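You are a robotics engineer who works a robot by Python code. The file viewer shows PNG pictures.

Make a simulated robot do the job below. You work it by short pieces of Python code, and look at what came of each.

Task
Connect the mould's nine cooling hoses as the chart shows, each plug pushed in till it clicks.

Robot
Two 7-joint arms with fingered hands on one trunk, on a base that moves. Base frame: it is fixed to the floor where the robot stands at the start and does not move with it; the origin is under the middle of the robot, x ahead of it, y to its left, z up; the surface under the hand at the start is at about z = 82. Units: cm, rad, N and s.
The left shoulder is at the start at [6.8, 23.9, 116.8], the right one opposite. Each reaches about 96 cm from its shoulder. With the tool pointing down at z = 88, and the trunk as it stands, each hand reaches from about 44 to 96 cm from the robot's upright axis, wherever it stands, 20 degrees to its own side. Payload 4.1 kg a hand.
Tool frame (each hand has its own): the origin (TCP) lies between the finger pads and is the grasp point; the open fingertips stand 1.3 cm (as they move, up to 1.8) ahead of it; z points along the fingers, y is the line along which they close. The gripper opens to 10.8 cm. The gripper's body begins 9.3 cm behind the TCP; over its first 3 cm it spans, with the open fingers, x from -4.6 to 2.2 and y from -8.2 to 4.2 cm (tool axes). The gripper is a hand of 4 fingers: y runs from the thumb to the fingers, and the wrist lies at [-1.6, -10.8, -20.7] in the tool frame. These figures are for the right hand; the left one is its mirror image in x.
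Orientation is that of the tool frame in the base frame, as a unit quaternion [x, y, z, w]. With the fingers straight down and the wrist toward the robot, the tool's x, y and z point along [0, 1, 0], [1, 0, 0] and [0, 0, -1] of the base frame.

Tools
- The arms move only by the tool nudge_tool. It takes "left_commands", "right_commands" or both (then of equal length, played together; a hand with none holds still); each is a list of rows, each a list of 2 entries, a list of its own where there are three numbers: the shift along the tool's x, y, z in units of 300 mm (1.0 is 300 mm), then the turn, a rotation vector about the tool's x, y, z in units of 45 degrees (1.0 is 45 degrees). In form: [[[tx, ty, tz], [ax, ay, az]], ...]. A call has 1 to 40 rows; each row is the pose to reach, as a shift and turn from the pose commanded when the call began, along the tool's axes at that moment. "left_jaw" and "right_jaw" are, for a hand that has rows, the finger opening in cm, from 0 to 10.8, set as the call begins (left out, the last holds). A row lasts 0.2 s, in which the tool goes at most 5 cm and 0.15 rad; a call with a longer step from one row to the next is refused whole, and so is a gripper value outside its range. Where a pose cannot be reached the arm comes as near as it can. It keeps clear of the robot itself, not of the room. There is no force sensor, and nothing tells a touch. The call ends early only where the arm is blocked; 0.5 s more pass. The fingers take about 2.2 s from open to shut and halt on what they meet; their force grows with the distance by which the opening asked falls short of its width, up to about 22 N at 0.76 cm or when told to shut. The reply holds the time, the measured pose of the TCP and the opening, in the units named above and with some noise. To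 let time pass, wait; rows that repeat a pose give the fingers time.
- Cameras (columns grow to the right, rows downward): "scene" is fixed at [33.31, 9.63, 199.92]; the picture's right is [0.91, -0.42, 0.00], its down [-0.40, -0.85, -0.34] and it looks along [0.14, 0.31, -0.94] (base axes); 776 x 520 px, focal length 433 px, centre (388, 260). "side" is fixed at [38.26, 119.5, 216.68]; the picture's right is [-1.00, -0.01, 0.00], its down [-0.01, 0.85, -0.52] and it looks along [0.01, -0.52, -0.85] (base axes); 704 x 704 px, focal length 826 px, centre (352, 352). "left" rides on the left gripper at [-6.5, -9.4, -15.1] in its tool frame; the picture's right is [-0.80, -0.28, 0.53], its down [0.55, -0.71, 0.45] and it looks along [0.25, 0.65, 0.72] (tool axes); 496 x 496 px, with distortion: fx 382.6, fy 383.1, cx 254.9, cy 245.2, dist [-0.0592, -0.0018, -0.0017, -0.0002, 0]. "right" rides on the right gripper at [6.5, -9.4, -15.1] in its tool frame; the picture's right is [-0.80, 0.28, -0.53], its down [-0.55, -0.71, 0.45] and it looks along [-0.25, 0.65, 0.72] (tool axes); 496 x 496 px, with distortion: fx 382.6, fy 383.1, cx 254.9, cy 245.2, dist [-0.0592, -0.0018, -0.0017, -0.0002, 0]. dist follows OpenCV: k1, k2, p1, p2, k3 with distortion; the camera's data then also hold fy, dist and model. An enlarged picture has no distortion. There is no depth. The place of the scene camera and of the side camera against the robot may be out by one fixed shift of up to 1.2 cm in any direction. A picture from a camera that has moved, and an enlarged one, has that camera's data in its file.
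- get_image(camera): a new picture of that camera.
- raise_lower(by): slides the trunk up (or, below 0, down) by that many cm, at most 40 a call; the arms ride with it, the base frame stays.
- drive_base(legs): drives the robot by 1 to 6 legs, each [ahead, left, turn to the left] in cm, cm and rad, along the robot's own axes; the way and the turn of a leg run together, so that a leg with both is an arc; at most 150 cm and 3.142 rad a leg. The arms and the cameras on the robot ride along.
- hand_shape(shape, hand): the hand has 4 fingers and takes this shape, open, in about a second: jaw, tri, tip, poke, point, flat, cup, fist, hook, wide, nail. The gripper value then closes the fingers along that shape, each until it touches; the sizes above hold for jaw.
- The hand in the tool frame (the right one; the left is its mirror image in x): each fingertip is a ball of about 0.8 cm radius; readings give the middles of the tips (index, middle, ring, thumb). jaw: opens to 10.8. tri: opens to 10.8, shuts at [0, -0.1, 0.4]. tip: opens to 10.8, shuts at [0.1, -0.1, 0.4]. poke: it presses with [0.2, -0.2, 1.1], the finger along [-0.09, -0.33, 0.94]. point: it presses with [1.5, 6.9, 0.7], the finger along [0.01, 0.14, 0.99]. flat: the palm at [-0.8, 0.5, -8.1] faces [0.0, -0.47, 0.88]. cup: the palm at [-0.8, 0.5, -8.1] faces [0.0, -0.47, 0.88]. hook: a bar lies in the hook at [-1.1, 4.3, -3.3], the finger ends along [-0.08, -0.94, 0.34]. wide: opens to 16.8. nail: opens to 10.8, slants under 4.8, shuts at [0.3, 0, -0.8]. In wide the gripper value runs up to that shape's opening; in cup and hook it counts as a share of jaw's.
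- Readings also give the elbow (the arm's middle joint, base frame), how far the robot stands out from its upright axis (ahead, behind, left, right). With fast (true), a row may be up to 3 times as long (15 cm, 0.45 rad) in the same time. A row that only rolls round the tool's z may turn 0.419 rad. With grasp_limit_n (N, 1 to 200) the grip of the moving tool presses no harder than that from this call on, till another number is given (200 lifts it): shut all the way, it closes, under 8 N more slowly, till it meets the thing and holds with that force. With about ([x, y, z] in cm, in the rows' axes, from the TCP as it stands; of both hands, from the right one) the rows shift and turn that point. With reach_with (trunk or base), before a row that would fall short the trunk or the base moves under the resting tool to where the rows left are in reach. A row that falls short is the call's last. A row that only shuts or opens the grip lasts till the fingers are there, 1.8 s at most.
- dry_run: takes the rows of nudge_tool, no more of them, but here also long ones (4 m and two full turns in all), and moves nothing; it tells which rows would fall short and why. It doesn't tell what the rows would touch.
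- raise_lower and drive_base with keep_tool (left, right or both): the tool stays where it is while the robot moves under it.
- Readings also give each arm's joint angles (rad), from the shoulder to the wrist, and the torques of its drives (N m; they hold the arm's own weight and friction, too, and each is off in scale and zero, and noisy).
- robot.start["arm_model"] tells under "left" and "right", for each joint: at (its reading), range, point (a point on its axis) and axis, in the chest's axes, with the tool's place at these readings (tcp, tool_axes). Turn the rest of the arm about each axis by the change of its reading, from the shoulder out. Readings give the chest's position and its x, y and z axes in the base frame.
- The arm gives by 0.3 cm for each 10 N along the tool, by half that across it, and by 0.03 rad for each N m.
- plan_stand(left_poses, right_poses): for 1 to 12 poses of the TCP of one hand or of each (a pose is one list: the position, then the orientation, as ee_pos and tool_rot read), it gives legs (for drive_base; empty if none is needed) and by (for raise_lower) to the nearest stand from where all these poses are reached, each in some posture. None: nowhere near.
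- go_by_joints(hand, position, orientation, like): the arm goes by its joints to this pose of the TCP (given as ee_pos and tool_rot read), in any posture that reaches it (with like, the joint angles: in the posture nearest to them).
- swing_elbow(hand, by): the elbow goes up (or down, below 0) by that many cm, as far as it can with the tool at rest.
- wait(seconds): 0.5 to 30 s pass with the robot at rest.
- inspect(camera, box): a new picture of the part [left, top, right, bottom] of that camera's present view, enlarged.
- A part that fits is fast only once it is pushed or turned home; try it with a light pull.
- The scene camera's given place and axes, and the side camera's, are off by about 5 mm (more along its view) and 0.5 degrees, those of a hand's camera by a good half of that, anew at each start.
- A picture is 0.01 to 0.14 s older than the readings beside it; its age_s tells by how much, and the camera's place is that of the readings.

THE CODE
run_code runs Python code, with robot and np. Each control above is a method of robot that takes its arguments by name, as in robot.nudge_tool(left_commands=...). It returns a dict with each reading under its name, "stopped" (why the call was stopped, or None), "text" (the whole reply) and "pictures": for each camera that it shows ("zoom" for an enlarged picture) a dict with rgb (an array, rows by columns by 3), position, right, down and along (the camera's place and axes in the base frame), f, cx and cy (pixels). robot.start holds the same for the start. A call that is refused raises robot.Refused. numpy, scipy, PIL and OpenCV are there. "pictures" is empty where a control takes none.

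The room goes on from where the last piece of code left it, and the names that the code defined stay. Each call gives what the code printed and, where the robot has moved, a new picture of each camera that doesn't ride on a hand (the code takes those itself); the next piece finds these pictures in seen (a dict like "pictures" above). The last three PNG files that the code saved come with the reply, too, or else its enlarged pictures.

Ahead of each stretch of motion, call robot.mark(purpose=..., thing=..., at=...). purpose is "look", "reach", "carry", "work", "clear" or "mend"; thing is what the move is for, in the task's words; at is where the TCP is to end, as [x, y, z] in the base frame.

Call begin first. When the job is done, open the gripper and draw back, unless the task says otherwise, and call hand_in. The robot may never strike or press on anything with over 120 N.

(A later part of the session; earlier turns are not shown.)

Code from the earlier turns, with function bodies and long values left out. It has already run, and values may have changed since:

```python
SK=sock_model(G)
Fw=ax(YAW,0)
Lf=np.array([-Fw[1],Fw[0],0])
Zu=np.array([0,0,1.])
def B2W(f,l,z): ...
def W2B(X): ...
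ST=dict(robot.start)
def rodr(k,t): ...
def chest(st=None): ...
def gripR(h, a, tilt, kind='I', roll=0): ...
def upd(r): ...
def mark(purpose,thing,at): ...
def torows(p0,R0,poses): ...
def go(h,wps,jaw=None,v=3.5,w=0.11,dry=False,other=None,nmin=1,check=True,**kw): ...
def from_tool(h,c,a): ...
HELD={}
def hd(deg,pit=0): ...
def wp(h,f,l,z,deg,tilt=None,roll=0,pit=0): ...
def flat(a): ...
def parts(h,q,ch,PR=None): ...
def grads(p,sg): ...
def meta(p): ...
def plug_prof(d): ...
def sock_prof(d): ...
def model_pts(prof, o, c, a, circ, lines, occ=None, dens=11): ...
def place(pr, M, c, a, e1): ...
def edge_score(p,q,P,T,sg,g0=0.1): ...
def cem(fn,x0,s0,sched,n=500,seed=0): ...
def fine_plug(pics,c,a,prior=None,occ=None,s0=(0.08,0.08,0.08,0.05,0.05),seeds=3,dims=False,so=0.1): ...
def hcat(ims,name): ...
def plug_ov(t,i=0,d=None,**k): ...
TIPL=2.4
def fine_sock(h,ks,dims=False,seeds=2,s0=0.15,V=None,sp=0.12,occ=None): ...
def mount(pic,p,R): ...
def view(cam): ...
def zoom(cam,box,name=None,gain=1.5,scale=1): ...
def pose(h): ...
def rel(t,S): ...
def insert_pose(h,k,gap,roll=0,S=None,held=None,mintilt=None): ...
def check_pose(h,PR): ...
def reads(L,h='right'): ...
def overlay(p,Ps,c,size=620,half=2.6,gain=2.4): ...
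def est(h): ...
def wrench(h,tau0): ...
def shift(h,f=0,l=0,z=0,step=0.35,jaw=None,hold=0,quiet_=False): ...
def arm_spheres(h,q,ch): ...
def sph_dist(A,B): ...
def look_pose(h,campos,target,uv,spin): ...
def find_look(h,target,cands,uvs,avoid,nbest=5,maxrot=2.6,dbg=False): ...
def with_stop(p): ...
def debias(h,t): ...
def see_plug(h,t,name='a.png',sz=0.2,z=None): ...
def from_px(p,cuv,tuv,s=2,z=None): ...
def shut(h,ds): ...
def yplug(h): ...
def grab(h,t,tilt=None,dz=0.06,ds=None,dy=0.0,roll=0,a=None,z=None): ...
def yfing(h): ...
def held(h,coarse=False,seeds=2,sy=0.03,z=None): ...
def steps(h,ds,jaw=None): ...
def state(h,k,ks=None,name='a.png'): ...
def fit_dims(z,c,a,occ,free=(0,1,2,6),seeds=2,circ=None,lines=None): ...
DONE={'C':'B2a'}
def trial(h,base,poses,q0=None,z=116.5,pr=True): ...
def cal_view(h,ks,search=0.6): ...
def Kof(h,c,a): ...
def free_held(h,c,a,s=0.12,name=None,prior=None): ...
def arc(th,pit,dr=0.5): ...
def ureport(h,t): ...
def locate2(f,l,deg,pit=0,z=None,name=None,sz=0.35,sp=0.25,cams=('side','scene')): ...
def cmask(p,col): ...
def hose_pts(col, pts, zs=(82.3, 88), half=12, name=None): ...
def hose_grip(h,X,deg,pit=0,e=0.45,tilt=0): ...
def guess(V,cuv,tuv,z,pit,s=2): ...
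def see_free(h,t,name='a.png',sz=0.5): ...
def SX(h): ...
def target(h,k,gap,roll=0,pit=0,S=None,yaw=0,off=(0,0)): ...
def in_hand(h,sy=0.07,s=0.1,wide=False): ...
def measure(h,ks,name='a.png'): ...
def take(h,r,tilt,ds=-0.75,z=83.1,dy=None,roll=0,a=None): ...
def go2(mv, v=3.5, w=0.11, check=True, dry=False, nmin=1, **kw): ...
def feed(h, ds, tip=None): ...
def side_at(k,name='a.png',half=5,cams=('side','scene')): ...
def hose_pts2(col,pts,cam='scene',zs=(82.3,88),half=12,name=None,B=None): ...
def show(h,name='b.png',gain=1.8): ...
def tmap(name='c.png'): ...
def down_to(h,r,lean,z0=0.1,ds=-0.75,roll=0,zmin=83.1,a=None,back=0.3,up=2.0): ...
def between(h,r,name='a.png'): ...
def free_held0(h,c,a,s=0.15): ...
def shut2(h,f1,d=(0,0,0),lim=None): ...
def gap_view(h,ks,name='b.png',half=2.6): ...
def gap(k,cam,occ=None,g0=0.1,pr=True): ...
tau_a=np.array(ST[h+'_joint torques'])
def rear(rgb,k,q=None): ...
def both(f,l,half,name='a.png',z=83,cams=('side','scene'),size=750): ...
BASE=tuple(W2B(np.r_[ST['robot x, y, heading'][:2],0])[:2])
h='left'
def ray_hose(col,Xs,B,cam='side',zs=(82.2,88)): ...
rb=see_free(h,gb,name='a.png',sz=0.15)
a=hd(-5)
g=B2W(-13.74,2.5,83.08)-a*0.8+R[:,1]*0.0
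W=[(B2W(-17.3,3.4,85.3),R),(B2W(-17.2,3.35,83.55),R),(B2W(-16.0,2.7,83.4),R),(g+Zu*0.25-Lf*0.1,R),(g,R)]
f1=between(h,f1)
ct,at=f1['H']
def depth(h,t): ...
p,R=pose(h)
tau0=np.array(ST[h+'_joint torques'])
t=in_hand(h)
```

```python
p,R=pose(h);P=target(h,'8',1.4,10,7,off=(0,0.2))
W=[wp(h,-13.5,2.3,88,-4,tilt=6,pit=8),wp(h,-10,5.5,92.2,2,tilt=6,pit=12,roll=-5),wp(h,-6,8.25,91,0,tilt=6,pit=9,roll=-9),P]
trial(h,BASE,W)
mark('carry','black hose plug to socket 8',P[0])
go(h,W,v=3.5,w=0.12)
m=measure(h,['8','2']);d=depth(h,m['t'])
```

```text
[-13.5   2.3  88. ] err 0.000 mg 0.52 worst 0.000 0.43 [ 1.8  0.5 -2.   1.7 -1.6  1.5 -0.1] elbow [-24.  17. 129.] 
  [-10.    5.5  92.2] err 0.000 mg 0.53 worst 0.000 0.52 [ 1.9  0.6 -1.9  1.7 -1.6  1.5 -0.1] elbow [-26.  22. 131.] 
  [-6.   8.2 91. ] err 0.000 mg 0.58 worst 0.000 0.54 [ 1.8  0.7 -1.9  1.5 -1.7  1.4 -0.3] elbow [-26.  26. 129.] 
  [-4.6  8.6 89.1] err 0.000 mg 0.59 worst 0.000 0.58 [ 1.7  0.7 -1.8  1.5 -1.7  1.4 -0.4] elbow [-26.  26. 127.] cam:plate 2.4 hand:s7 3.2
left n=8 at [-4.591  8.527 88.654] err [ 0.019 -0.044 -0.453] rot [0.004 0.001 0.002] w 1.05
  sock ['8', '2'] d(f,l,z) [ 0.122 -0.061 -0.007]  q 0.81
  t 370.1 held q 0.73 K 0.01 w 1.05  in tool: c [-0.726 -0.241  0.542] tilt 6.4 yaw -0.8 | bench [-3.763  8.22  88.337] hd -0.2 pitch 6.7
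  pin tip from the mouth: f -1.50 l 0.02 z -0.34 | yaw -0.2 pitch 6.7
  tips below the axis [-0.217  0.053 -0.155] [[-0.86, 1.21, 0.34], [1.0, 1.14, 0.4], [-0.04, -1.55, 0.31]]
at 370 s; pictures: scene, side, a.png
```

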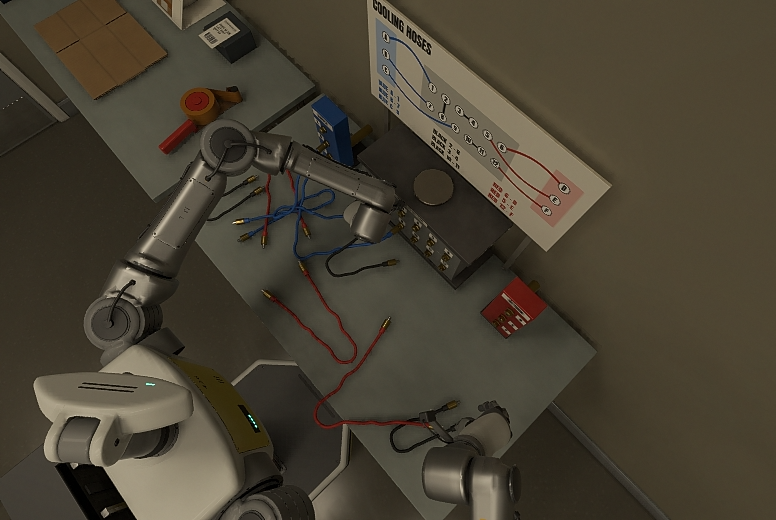

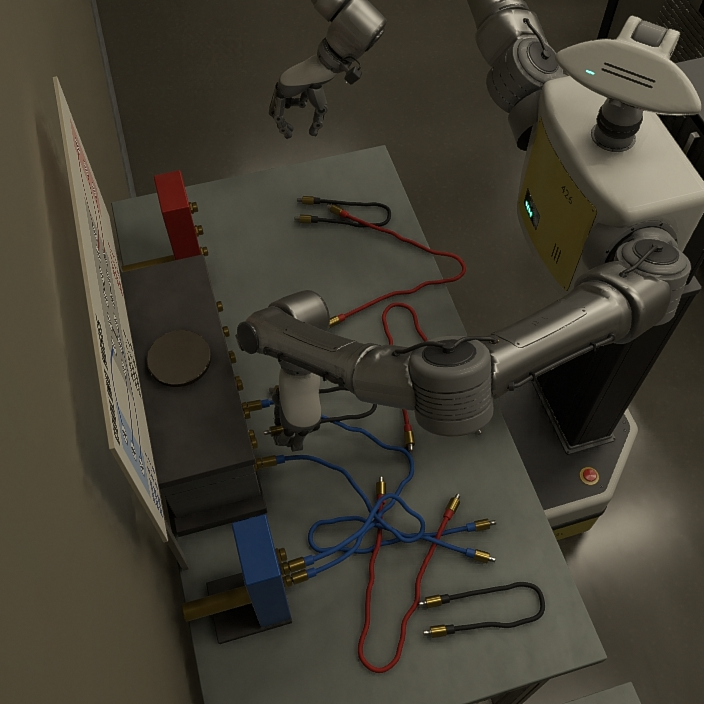

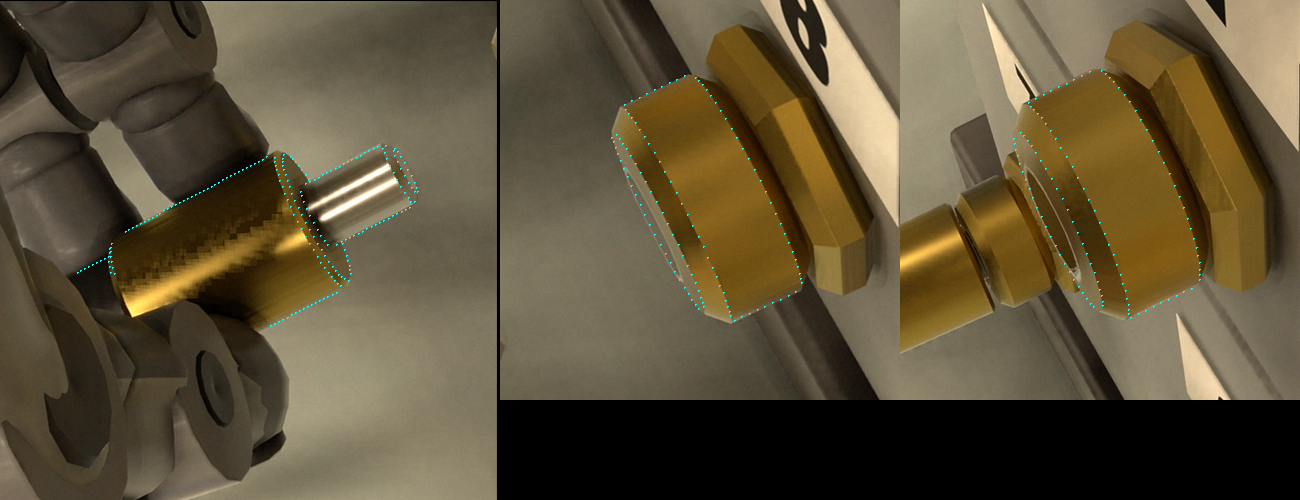

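```python
def near(h,k,nb,m,roll,pit,gap=0.28,yaw=0,off=(0,0)):
    P=target(h,k,gap,roll,pit,S=m['S'],yaw=yaw,off=off);go(h,[P],v=3.0,check=False)
    m=measure(h,[k,nb]);depth(h,m['t']);return m
def enter(h,m,level=0,deep=0.62,dz=0.03,what=''):
    f,l,z=m['tip'];D=deep-f;mark('work','push '+what,pose(h)[0]+Fw*(1.2-f))
    global tau_a;tau_a=np.array(ST[h+'_joint torques'])
    feed(h,[(max(0,-f-0.08),-l,-z+dz,0),(D-0.35,-l,-z+dz,level*0.4),(D,-l,-z+dz,level)])
m=near(h,'8','2',m,10,6)
ok=m['t']['q']>0.6 and np.hypot(*m['tip'][1:])<0.22 and -0.55<m['tip'][0]<-0.05
if ok:
    enter(h,m,level=1.5,what='black plug into socket 8');side_at('8','b.png');V=show(h,'c.png')
```

```text
left n=1 at [-3.404  8.539 88.958] err [-0.035  0.036 -0.075] rot [ 0.003  0.    -0.002] w 1.04
  sock ['8', '2'] d(f,l,z) [0.022 0.01  0.026]  q 0.86
  t 370.8 held q 0.77 K 0.01 w 1.04  in tool: c [-0.725 -0.243  0.54 ] tilt 5.9 yaw -1.2 | bench [-2.582  8.23  88.634] hd -0.5 pitch 6.7
  pin tip from the mouth: f -0.22 l -0.06 z -0.08 | yaw -0.5 pitch 6.7
  tips below the axis [-0.214  0.038 -0.159] [[-0.86, 1.21, 0.34], [1.0, 1.14, 0.4], [-0.04, -1.55, 0.31]]
  feed: asked [0.843 0.059 0.192] went [0.684 0.142 0.078] force change [5.8 0.1 1.1] w 1.09
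at 372 s; pictures: scene, side, a.png, b.png, c.png
```

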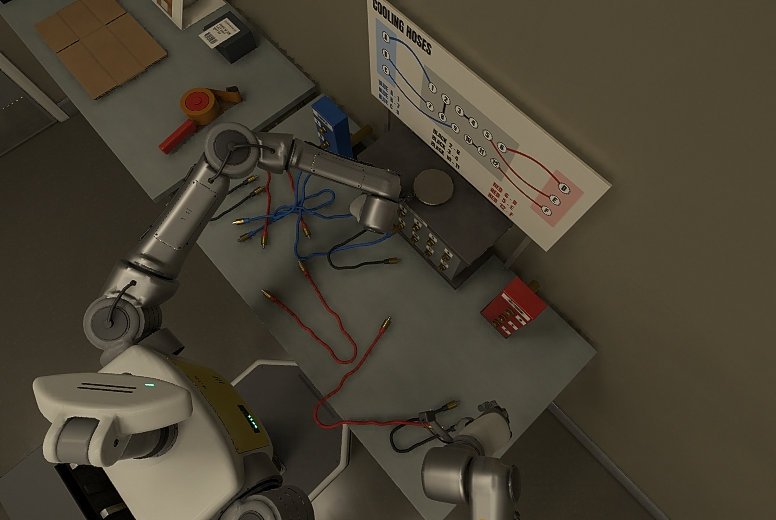

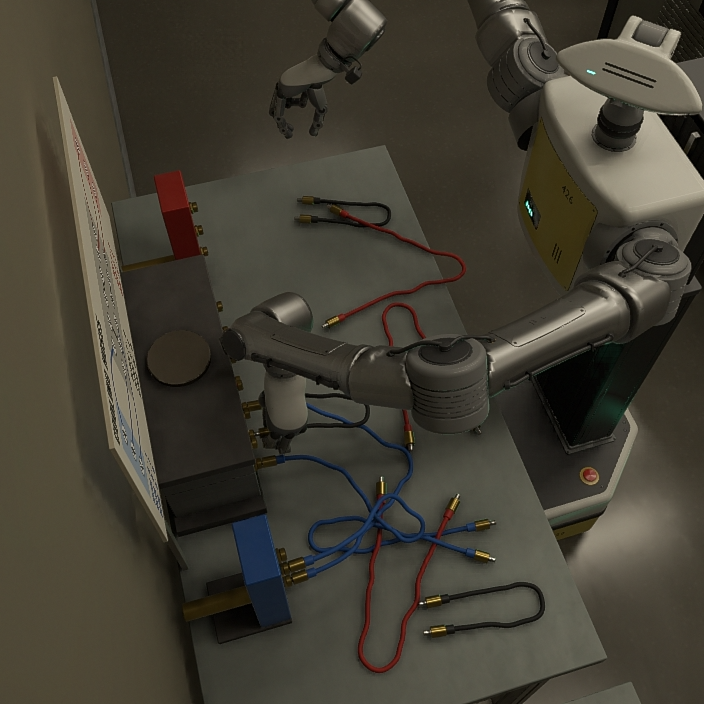

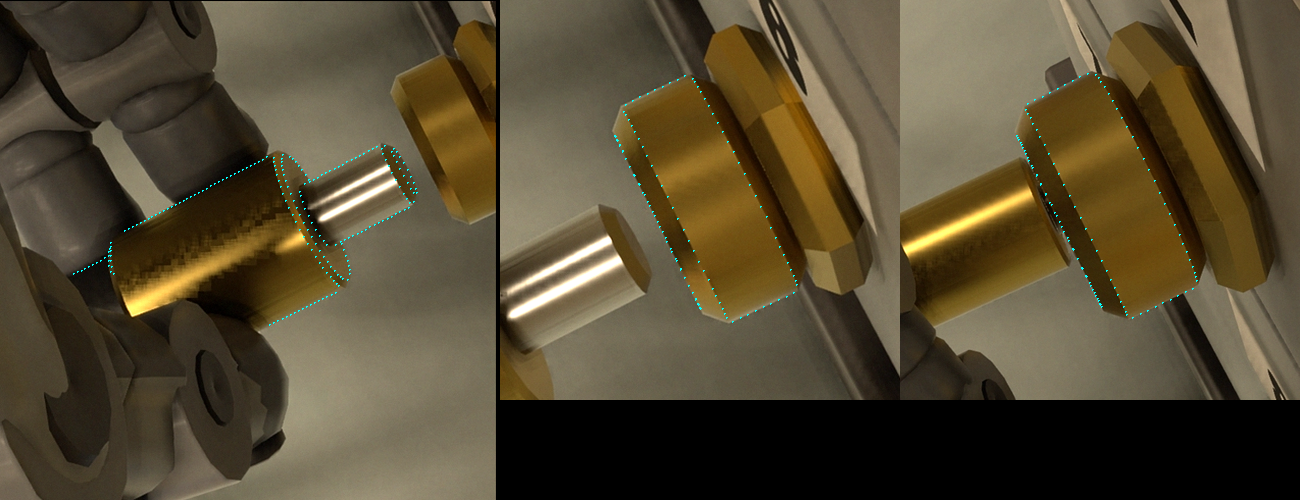

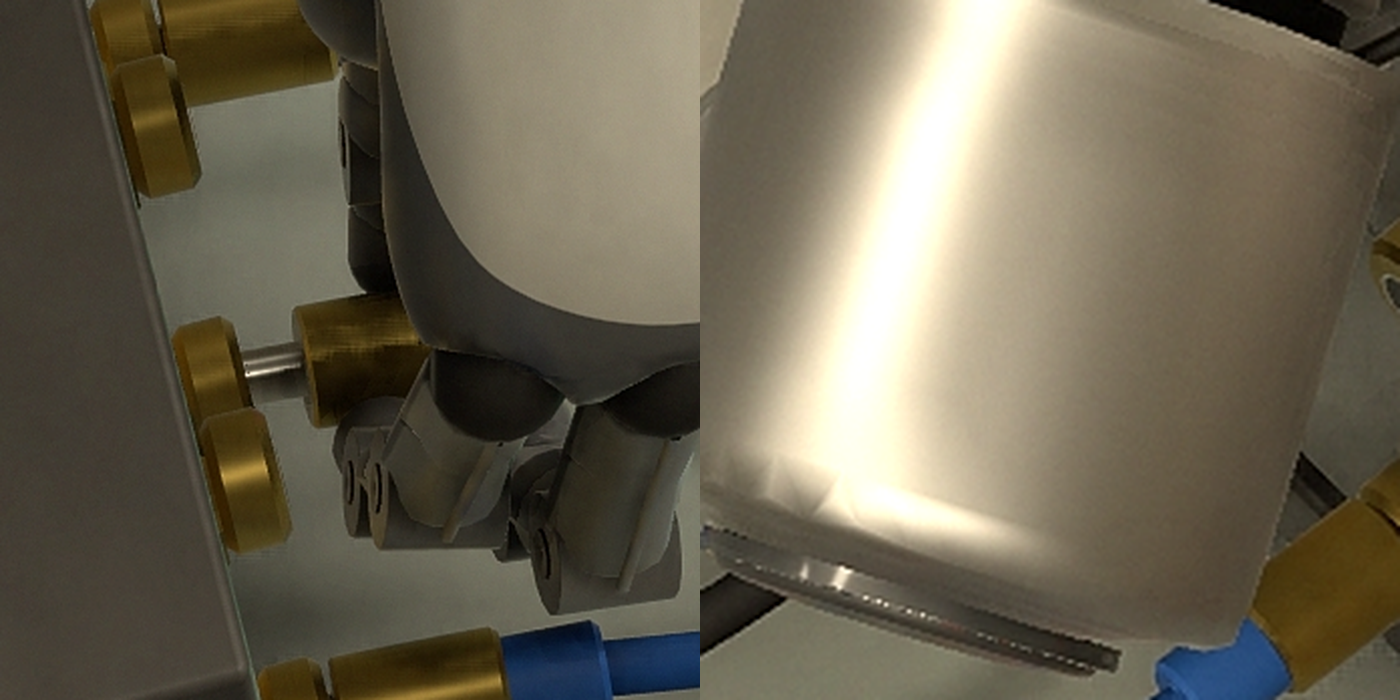

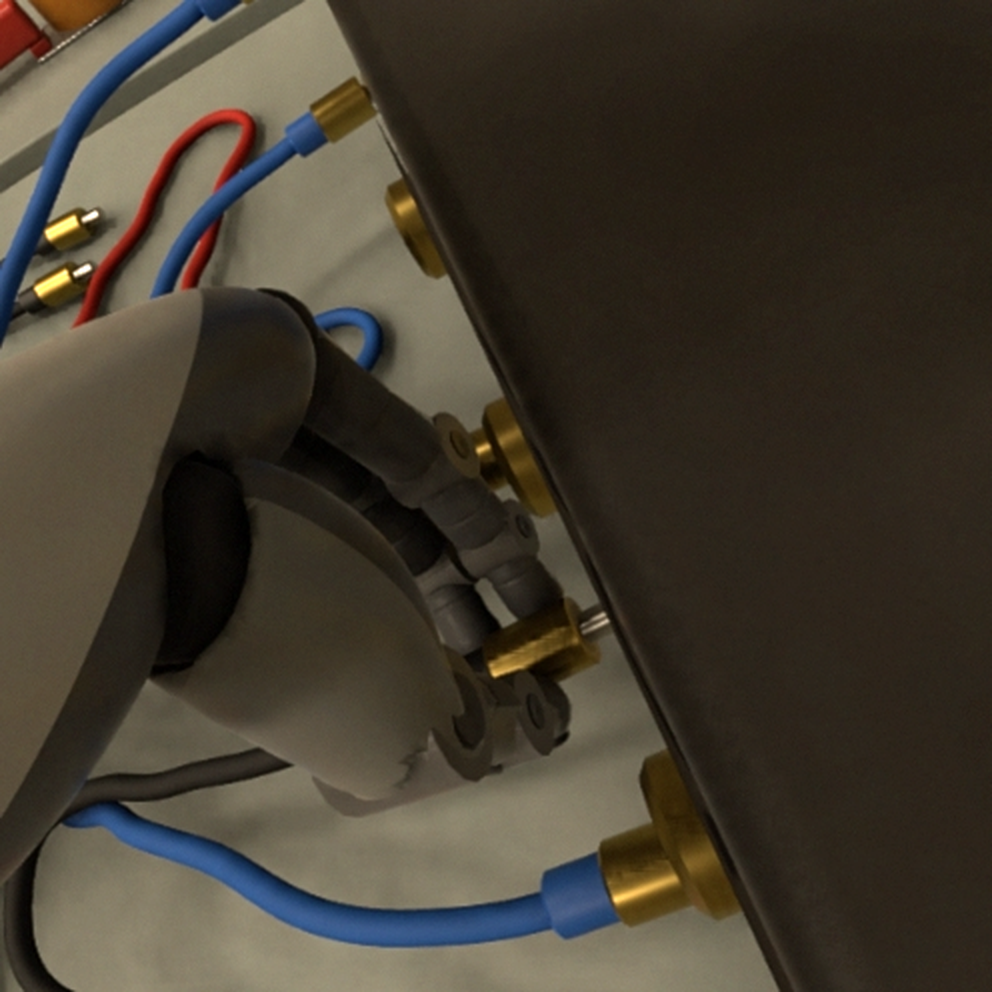

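```python
def feed(h,ds,**kw):
    p,R=pose(h);e0=est(h);tau0=np.array(ST[h+'_joint torques']);c,a=from_tool(h,*HELD[h]);T=c+a*TIPL;ps=[]
    for d in ds:
        d=list(d)+[0]*(5-len(d));Q=rodr(Zu,np.radians(d[4]))@rodr(Lf,np.radians(d[3]));ps.append((T+Fw*d[0]+Lf*d[1]+Zu*d[2]+Q@(p-T),Q@R))
    upd(robot.nudge_tool(**{h+'_commands':torows(p,R,ps)},**kw));m=est(h)-e0
    print('  feed: asked',W2B(ps[-1][0])-W2B(p),'went',m.mean(0),'force change',wrench(h,tau0).round(1),'total',wrench(h,tau_a).round(1),'w',ST[h+'_gripper_width'])
feed(h,[(0.1,0,0,0.3),(0.45,0,0,1),(0.85,0,0,1.5),(1.2,0,0,1.5),(1.45,0,0,1.5)],grasp_limit_n=200)
print(ST[h+'_fingertips']);side_at('8','b.png',cams=('side',),half=4);check_pose(h,pose(h))
```

```text
feed: asked [ 1.454 -0.     0.084] went [ 0.926 -0.073  0.297] force change [14.   2.   0.7] total [19.7  2.3  2.1] w 0.96
[[-0.8, 1.08, 0.45], [1.04, 0.96, 0.31], [2.72, -0.54, -6.94], [-0.04, -1.55, 0.31]]
  pose check: err 0.000 margin 0.53 wrist:plate 5.2 fore:plate 9.4 elbow:plate 17.5 j7:plate 2.6 cam:ring 0.6 hand:s1 0.2
at 373 s; pictures: scene, side, b.png
```

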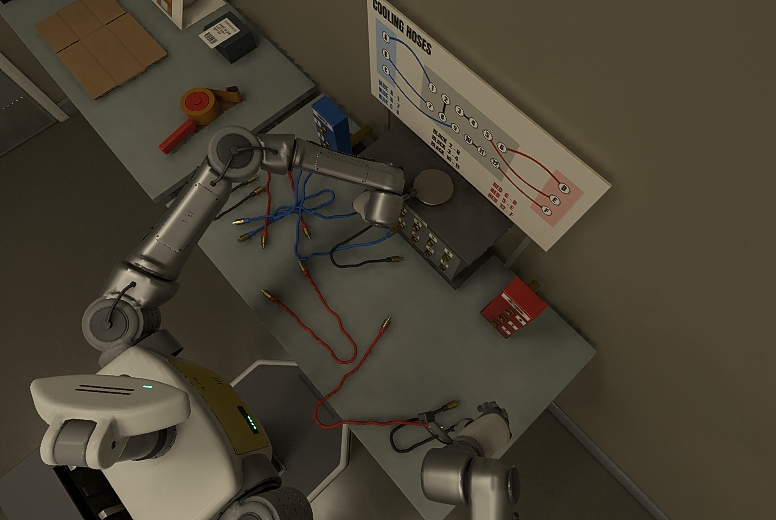

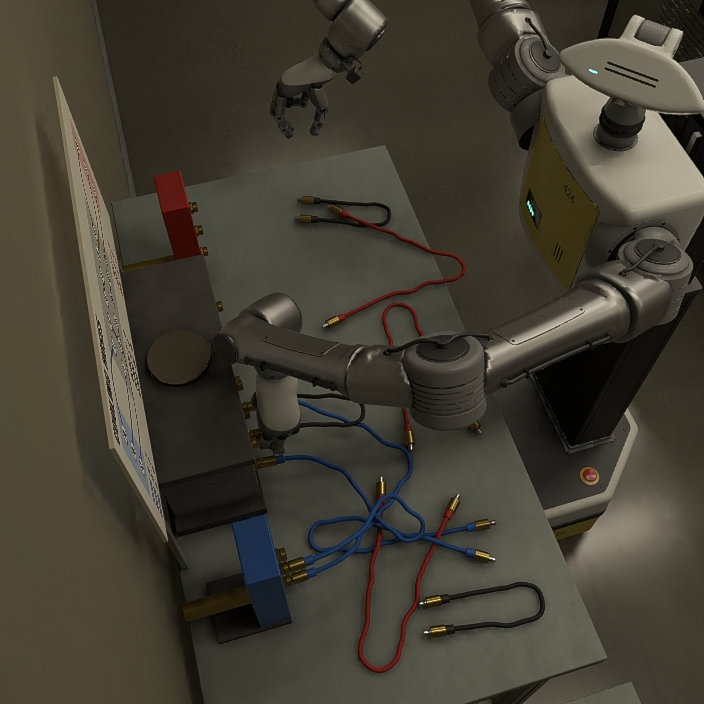

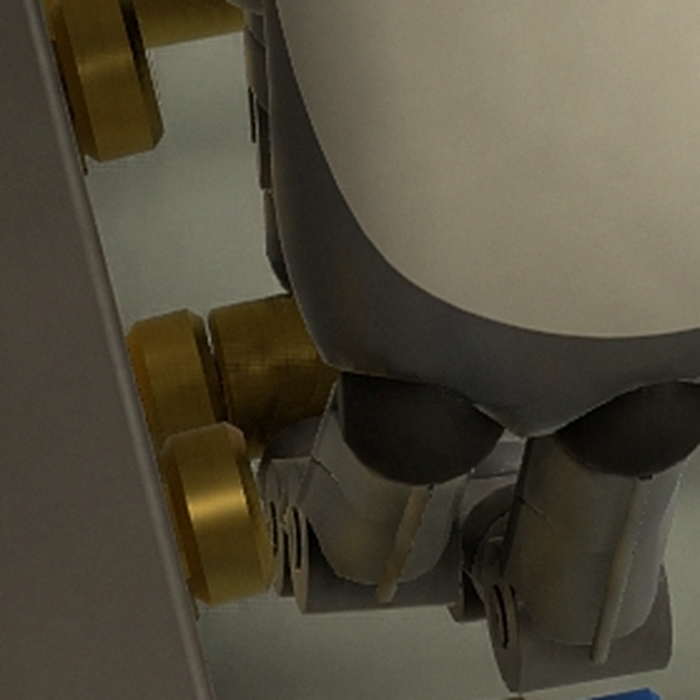

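```python
g,a,b=gap('8','side');hcat([a,b],'a.png')
if g>0.07:
    feed(h,[(0.25,0,0)]);g,a,b=gap('8','side');back=1.25
else: back=1.05
mark('work','light pull on the black plug in socket 8',pose(h)[0]-Fw*0.3)
feed(h,[(-back/2,0,0),(-back,0,0)]);g,a,b=gap('8','side');side_at('8','b.png',cams=('side',),half=4)
both(-12,-2,12,'c.png')
```

```text
t 374 8 by side: gap 0.145 yaw 0.8 pitch -2.7 (q 0.43 0.38)
  feed: asked [0.25 0.   0.  ] went [ 0.055 -0.007 -0.055] force change [ 5.6 -0.6  0. ] total [25.3  1.7  2.2] w 0.95
t 374 8 by side: gap 0.104 yaw 5.8 pitch -4.8 (q 0.41 0.34)
  feed: asked [-1.25  0.    0.  ] went [-0.144 -0.016 -0.053] force change [-28.6  -1.3  -3.8] total [-3.1  0.  -2. ] w 0.93
t 375 8 by side: gap 0.092 yaw 6.7 pitch -4.3 (q 0.40 0.39)
at 375 s; pictures: scene, side, a.png, b.png, c.png
```

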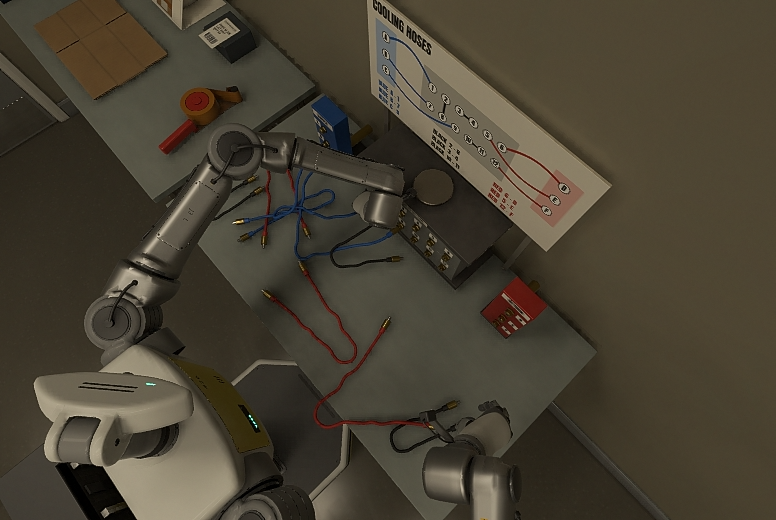

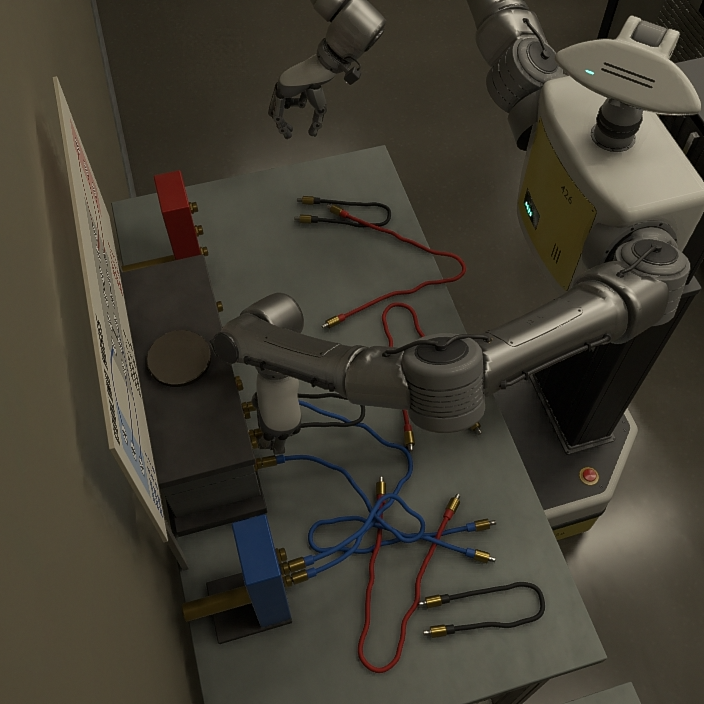

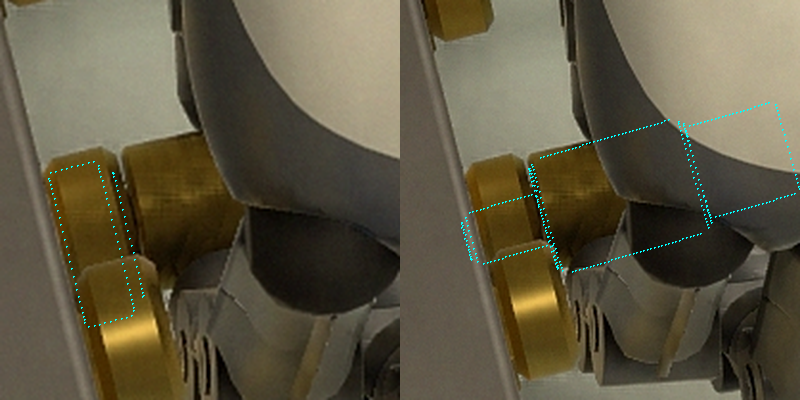

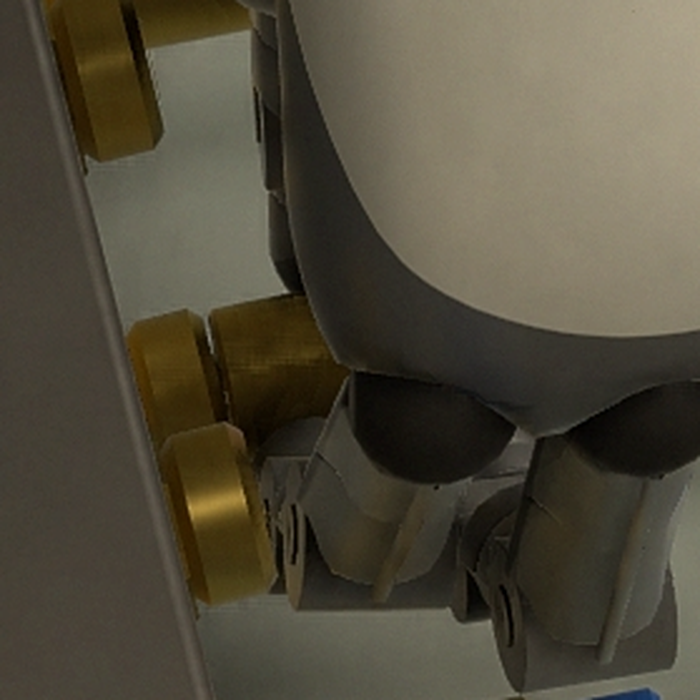

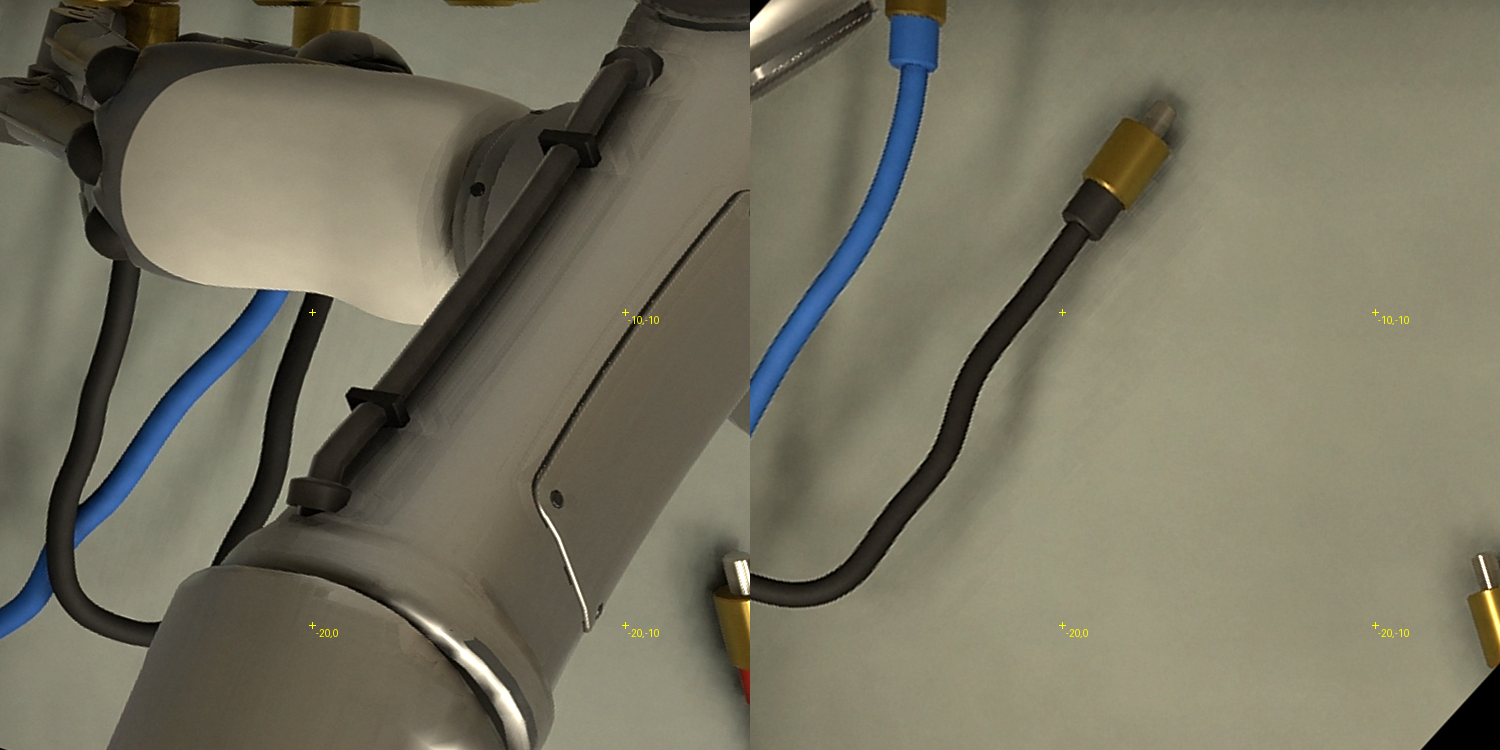

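```python
DONE['8']='K2b'
ka=locate2(-5.2,-2.0,-31,pit=-18,z=83.25,sz=0.1,sp=0.06,cams=('scene',))
HOSES={'9':[(-3.9,2.9,88.95),(-6,3.4,88.8),(-8,4.8,88.3),(-10,6.8,87.6),(-13,9.5,86.5)]}
def plug_clear(h,PR):
    P=parts(h,np.array(ST[h+'_joint angles']),chest(),PR);out={}
    sx=np.array([SX(h),1,1]);extra=PR[0]+(np.array([[1,2.2,0.4],[-1,2.2,0.4],[0,-2.2,0.3],[0,-2.8,-1.4],[-1,3.2,-2],[-1,3.4,-6.5],[1,2.9,-5]])*sx)@PR[1].T
    pts=[(x,P['hand'][1]) for x in P['hand'][0]]+[(x,1.0) for x in extra]+[(P['cam'][0][0],2.0)]
    for k in DONE:
        L=[(SK[k]-Fw*s,0.9 if s<2.4 else 0.72) for s in np.linspace(0,3.8,12)]
        out['p'+k]=min(np.linalg.norm(x-y)-r1-r2 for x,r1 in pts for y,r2 in L)
    for k,H_ in HOSES.items():
        H_=np.array([B2W(*x) for x in H_]);L=np.concatenate([np.linspace(H_[i],H_[i+1],5) for i in range(len(H_)-1)])
        out['h'+k]=min(np.linalg.norm(x-y)-r1-0.45 for x,r1 in pts for y in L)
    return {k:round(float(v),1) for k,v in out.items() if v<2.5}
for ro in(0,10,15,20):
  for hh in(-25,-31,-38):
    R=gripR(h,hd(hh),np.radians(-6),roll=np.radians(ro));g=ka['c']+ka['a']*-0.85-R@np.array([0,-0.1,0.15])
    print(ro,hh,plug_clear(h,(g,R)),end='');trial(h,BASE,[(g,R)])
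```

```text
[-5.312 -2.059 83.231] hd -30.7 pitch -14.1 inl 78 [86]
0 -25 {'p9': -0.3, 'h9': -0.2}  [-6.  -1.6 83.6] err 0.000 mg 0.49 worst 0.000 0.49 [ 1.7  0.3 -1.9  1.2 -1.6  1.5 -0.9] elbow [-23.  13. 122.] cam:s6 0.7 hand:s9 1.9
0 -31 {'p9': -0.4, 'h9': -0.2}  [-6.  -1.6 83.6] err 0.000 mg 0.53 worst 0.000 0.53 [ 1.7  0.4 -1.9  1.2 -1.7  1.5 -1. ] elbow [-23.  14. 123.] cam:s6 2.0 hand:s10 1.9
0 -38 {'p9': -0.4, 'h9': -0.1}  [-5.9 -1.6 83.6] err 0.000 mg 0.57 worst 0.000 0.54 [ 1.7  0.4 -1.9  1.3 -1.7  1.4 -1. ] elbow [-23.  15. 123.] cam:s6 3.6 hand:s10 1.5
10 -25 {'p9': -0.1, 'h9': -0.0}  [-6.  -1.6 83.6] err 0.000 mg 0.42 worst 0.000 0.42 [ 1.7  0.2 -2.   1.1 -1.7  1.6 -0.9] elbow [-24.   9. 122.] cam:s6 2.0 hand:s10 2.3
10 -31 {'p9': -0.2, 'h9': -0.0}  [-6.  -1.6 83.6] err 0.000 mg 0.46 worst 0.000 0.46 [ 1.7  0.3 -2.   1.2 -1.7  1.6 -0.9] elbow [-24.  10. 123.] cam:s6 3.5 hand:s10 2.2
10 -38 {'p9': -0.3, 'h9': 0.1}  [-6.  -1.6 83.6] err 0.000 mg 0.50 worst 0.000 0.50 [ 1.7  0.3 -2.   1.3 -1.8  1.5 -0.9] elbow [-24.  11. 123.] hand:s10 2.1
15 -25 {'p9': 0.2, 'h9': 0.3}  [-6.  -1.6 83.6] err 0.000 mg 0.37 worst 0.000 0.37 [ 1.7  0.2 -2.   1.1 -1.7  1.6 -0.8] elbow [-24.   7. 121.] cam:s6 2.9 hand:s10 2.5
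15 -31 {'p9': 0.1, 'h9': 0.3}  [-6.  -1.6 83.6] err 0.000 mg 0.42 worst 0.000 0.42 [ 1.7  0.2 -2.   1.2 -1.7  1.6 -0.8] elbow [-24.   8. 122.] hand:s10 2.5
15 -38 {'p9': 0.1, 'h9': 0.4}  [-6.  -1.6 83.6] err 0.000 mg 0.46 worst 0.000 0.46 [ 1.8  0.2 -2.   1.3 -1.8  1.5 -0.9] elbow [-24.   9. 123.] hand:s10 2.5
20 -25 {'p9': 0.6, 'h9': 0.7}  [-6.  -1.6 83.6] err 0.000 mg 0.33 worst 0.000 0.33 [ 1.7  0.1 -2.1  1.  -1.7  1.7 -0.8] elbow [-24.   5. 121.] hand:s10 2.8
20 -31 {'p9': 0.5, 'h9': 0.8}  [-6.  -1.6 83.6] err 0.000 mg 0.37 worst 0.000 0.37 [ 1.8  0.2 -2.1  1.1 -1.8  1.6 -0.8] elbow [-24.   6. 122.] hand:s10 2.7
20 -38 {'p9': 0.5, 'h9': 0.8}  [-6.  -1.6 83.6] err 0.000 mg 0.42 worst 0.000 0.42 [ 1.8  0.2 -2.1  1.2 -1.8  1.6 -0.8] elbow [-24.   7. 123.] hand:s10 2.7
at 375 s; pictures: 931_zoom.png
```

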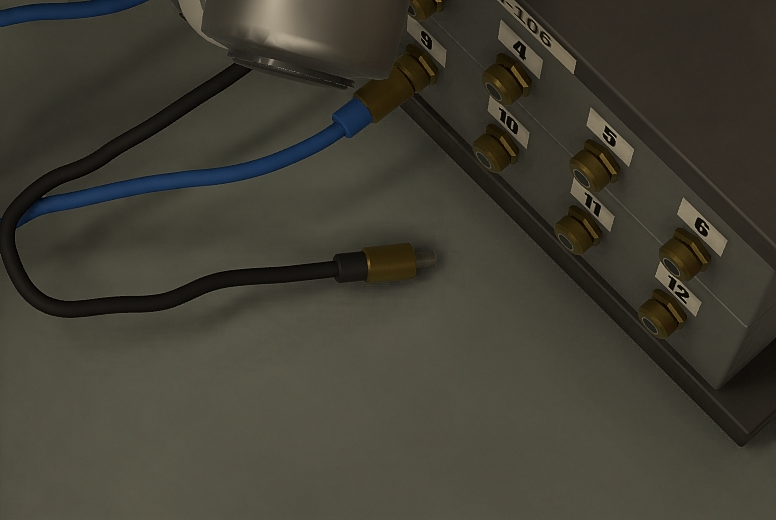

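```python
p,R=pose(h);a=flat(ka['a']);Rg=gripR(h,a,np.radians(-5),roll=np.radians(17));g=ka['c']+ka['a']*-0.85-Rg@np.array([0,-0.1,0.15])
PP=(g-a*1.6-Rg[:,2]*4.8,Rg)
W=[(p-R[:,2]*3.5-Fw*1.2,R),wp(h,-8,2,95,-18,tilt=3,roll=5),PP];trial(h,BASE,W);print(plug_clear(h,PP))
mark('reach','other plug of the black hose',g)
go2({h:(W,2.6,2)},v=3.0,w=0.11)
r=see_free(h,ka,name='a.png',sz=0.2);V=show(h);gap_view(h,['8','9'],'c.png')
print('8:',-rear(seen['side']['rgb'],'8')-2.4 if 0 else '')
```

```text
[-3.6  9.1 92.7] err 0.000 mg 0.54 worst 0.000 0.54 [ 1.7  0.7 -1.8  1.4 -1.6  1.5 -0.5] elbow [-26.  27. 128.] hand:s1 1.7
  [-8.  2. 95.] err 0.000 mg 0.44 worst 0.000 0.44 [ 1.9  0.5 -2.   1.5 -1.6  1.6 -0.7] elbow [-26.  16. 133.] 
  [-7.7 -2.2 88.2] err 0.000 mg 0.40 worst 0.000 0.40 [ 1.9  0.2 -2.1  1.3 -1.7  1.6 -0.8] elbow [-25.   7. 127.] 
{'p9': 2.3, 'h9': 2.1}
left n=13 at [-7.875 -1.978 88.318] err [-0.162  0.22   0.135] rot [-0.003  0.009  0.005] w 2.44
  seen q 0.81:  in tool: c [-2.756 -0.275  5.146] tilt 4.1 yaw -4.4 | bench [-5.283 -2.016 83.08 ] hd -32.1 pitch -10.4
8:
at 379 s; pictures: scene, side, a.png, b.png, c.png
```

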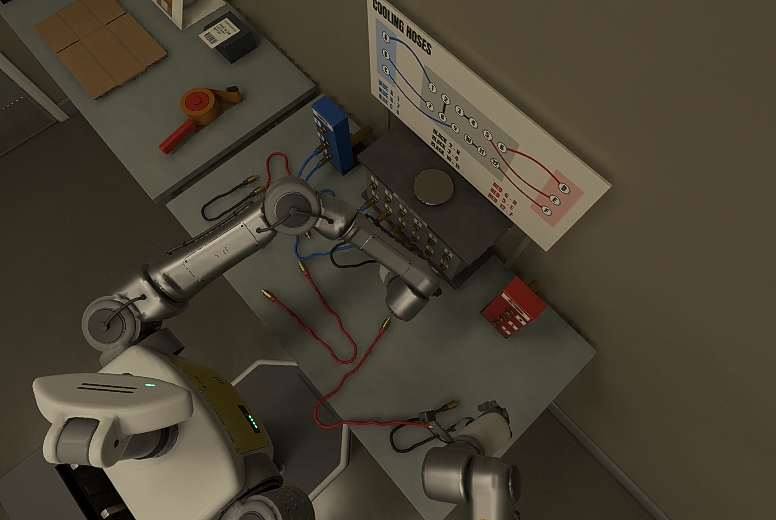

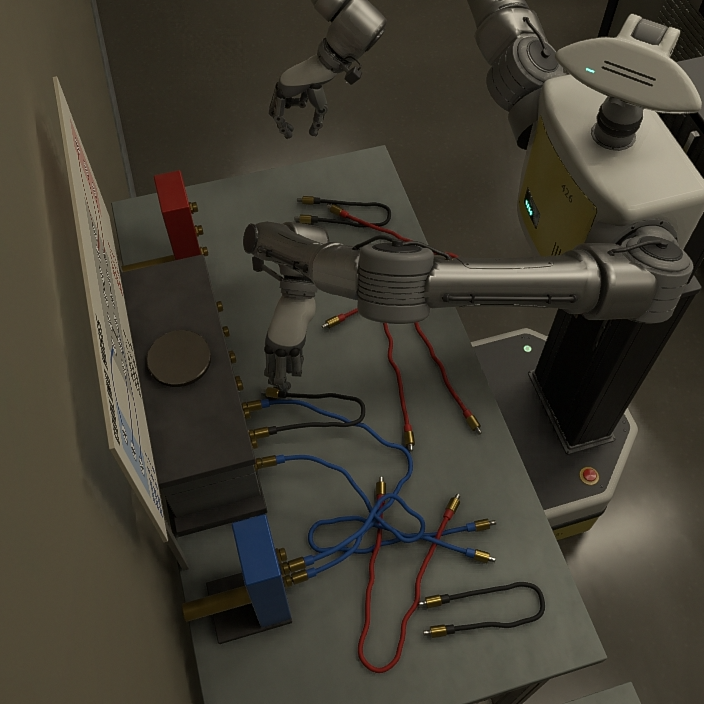

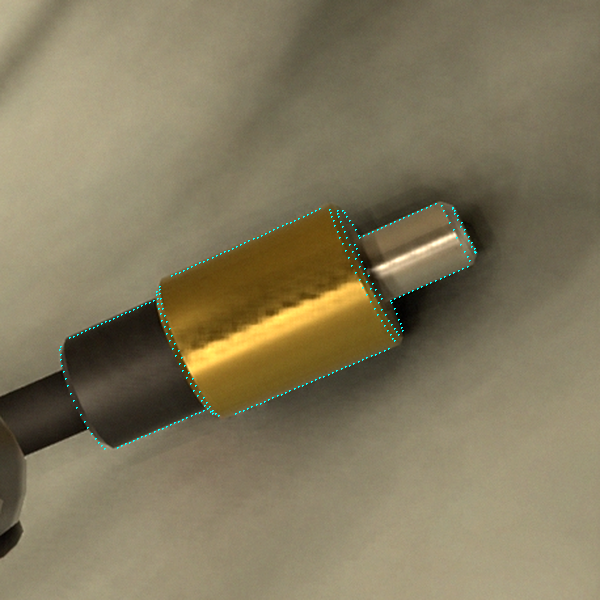

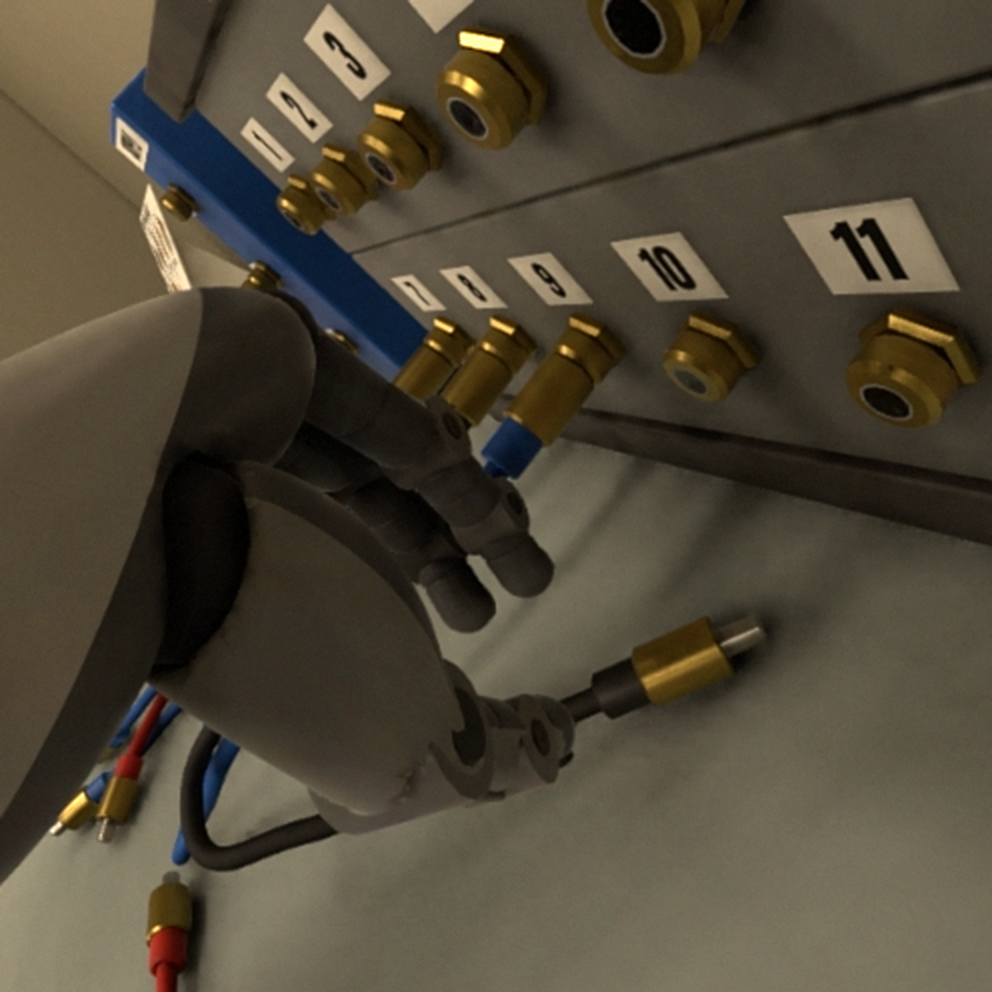

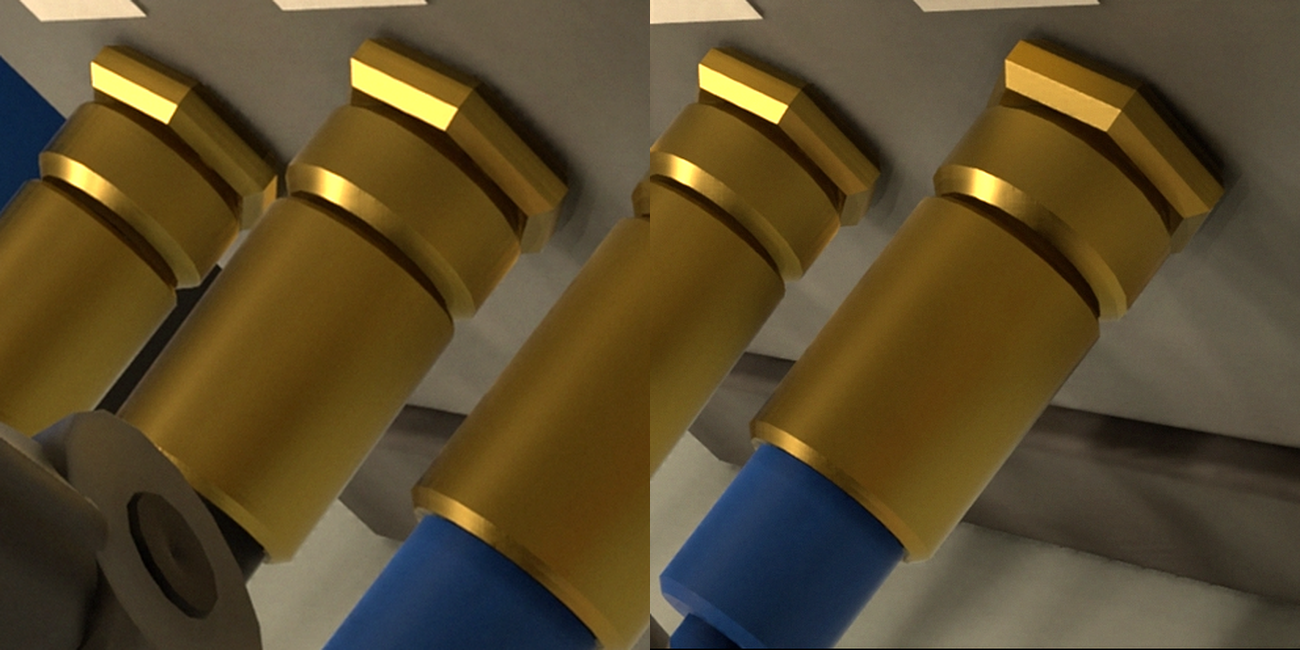

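```python
r['c']=B2W(-5.28,-2.03,83.12);r['a']=hd(-32,-11)
R=gripR(h,hd(-32),np.radians(-3),roll=np.radians(15));g=r['c']+r['a']*-0.85-R@np.array([0,0.0,0.25]);print(plug_clear(h,(g,R)))
tau0=np.array(ST[h+'_joint torques'])
go(h,[(g-hd(-32)*0.4-R[:,2]*2.0,R),(g-R[:,2]*0.5,R),(g,R)],v=2.0,check=False);print('force',wrench(h,tau0).round(1))
f1=between(h,r);side_at('9','b.png',cams=('side','scene'),half=6)
```

```text
{'p9': 0.2, 'h9': 0.3}
left n=5 at [-5.998 -1.94  83.765] err [ 0.013 -0.29   0.242] rot [-0.002 -0.005 -0.007] w 2.53
force [  3.8   3.2 -12. ]
  free q 0.81 w 2.53  in tool: c [-0.809  0.099  0.753] tilt 7.8 yaw -2.2 | bench [-5.185 -2.1   83.027] hd -31.8 pitch -10.7
  axis at the thumb (y,z) [0.131 0.642] s -0.82 tips below the axis (index, middle, thumb) [-0.231  0.001 -0.309] tips y [ 2.   2.1 -2. ]
at 381 s; pictures: scene, side, a.png, b.png
```

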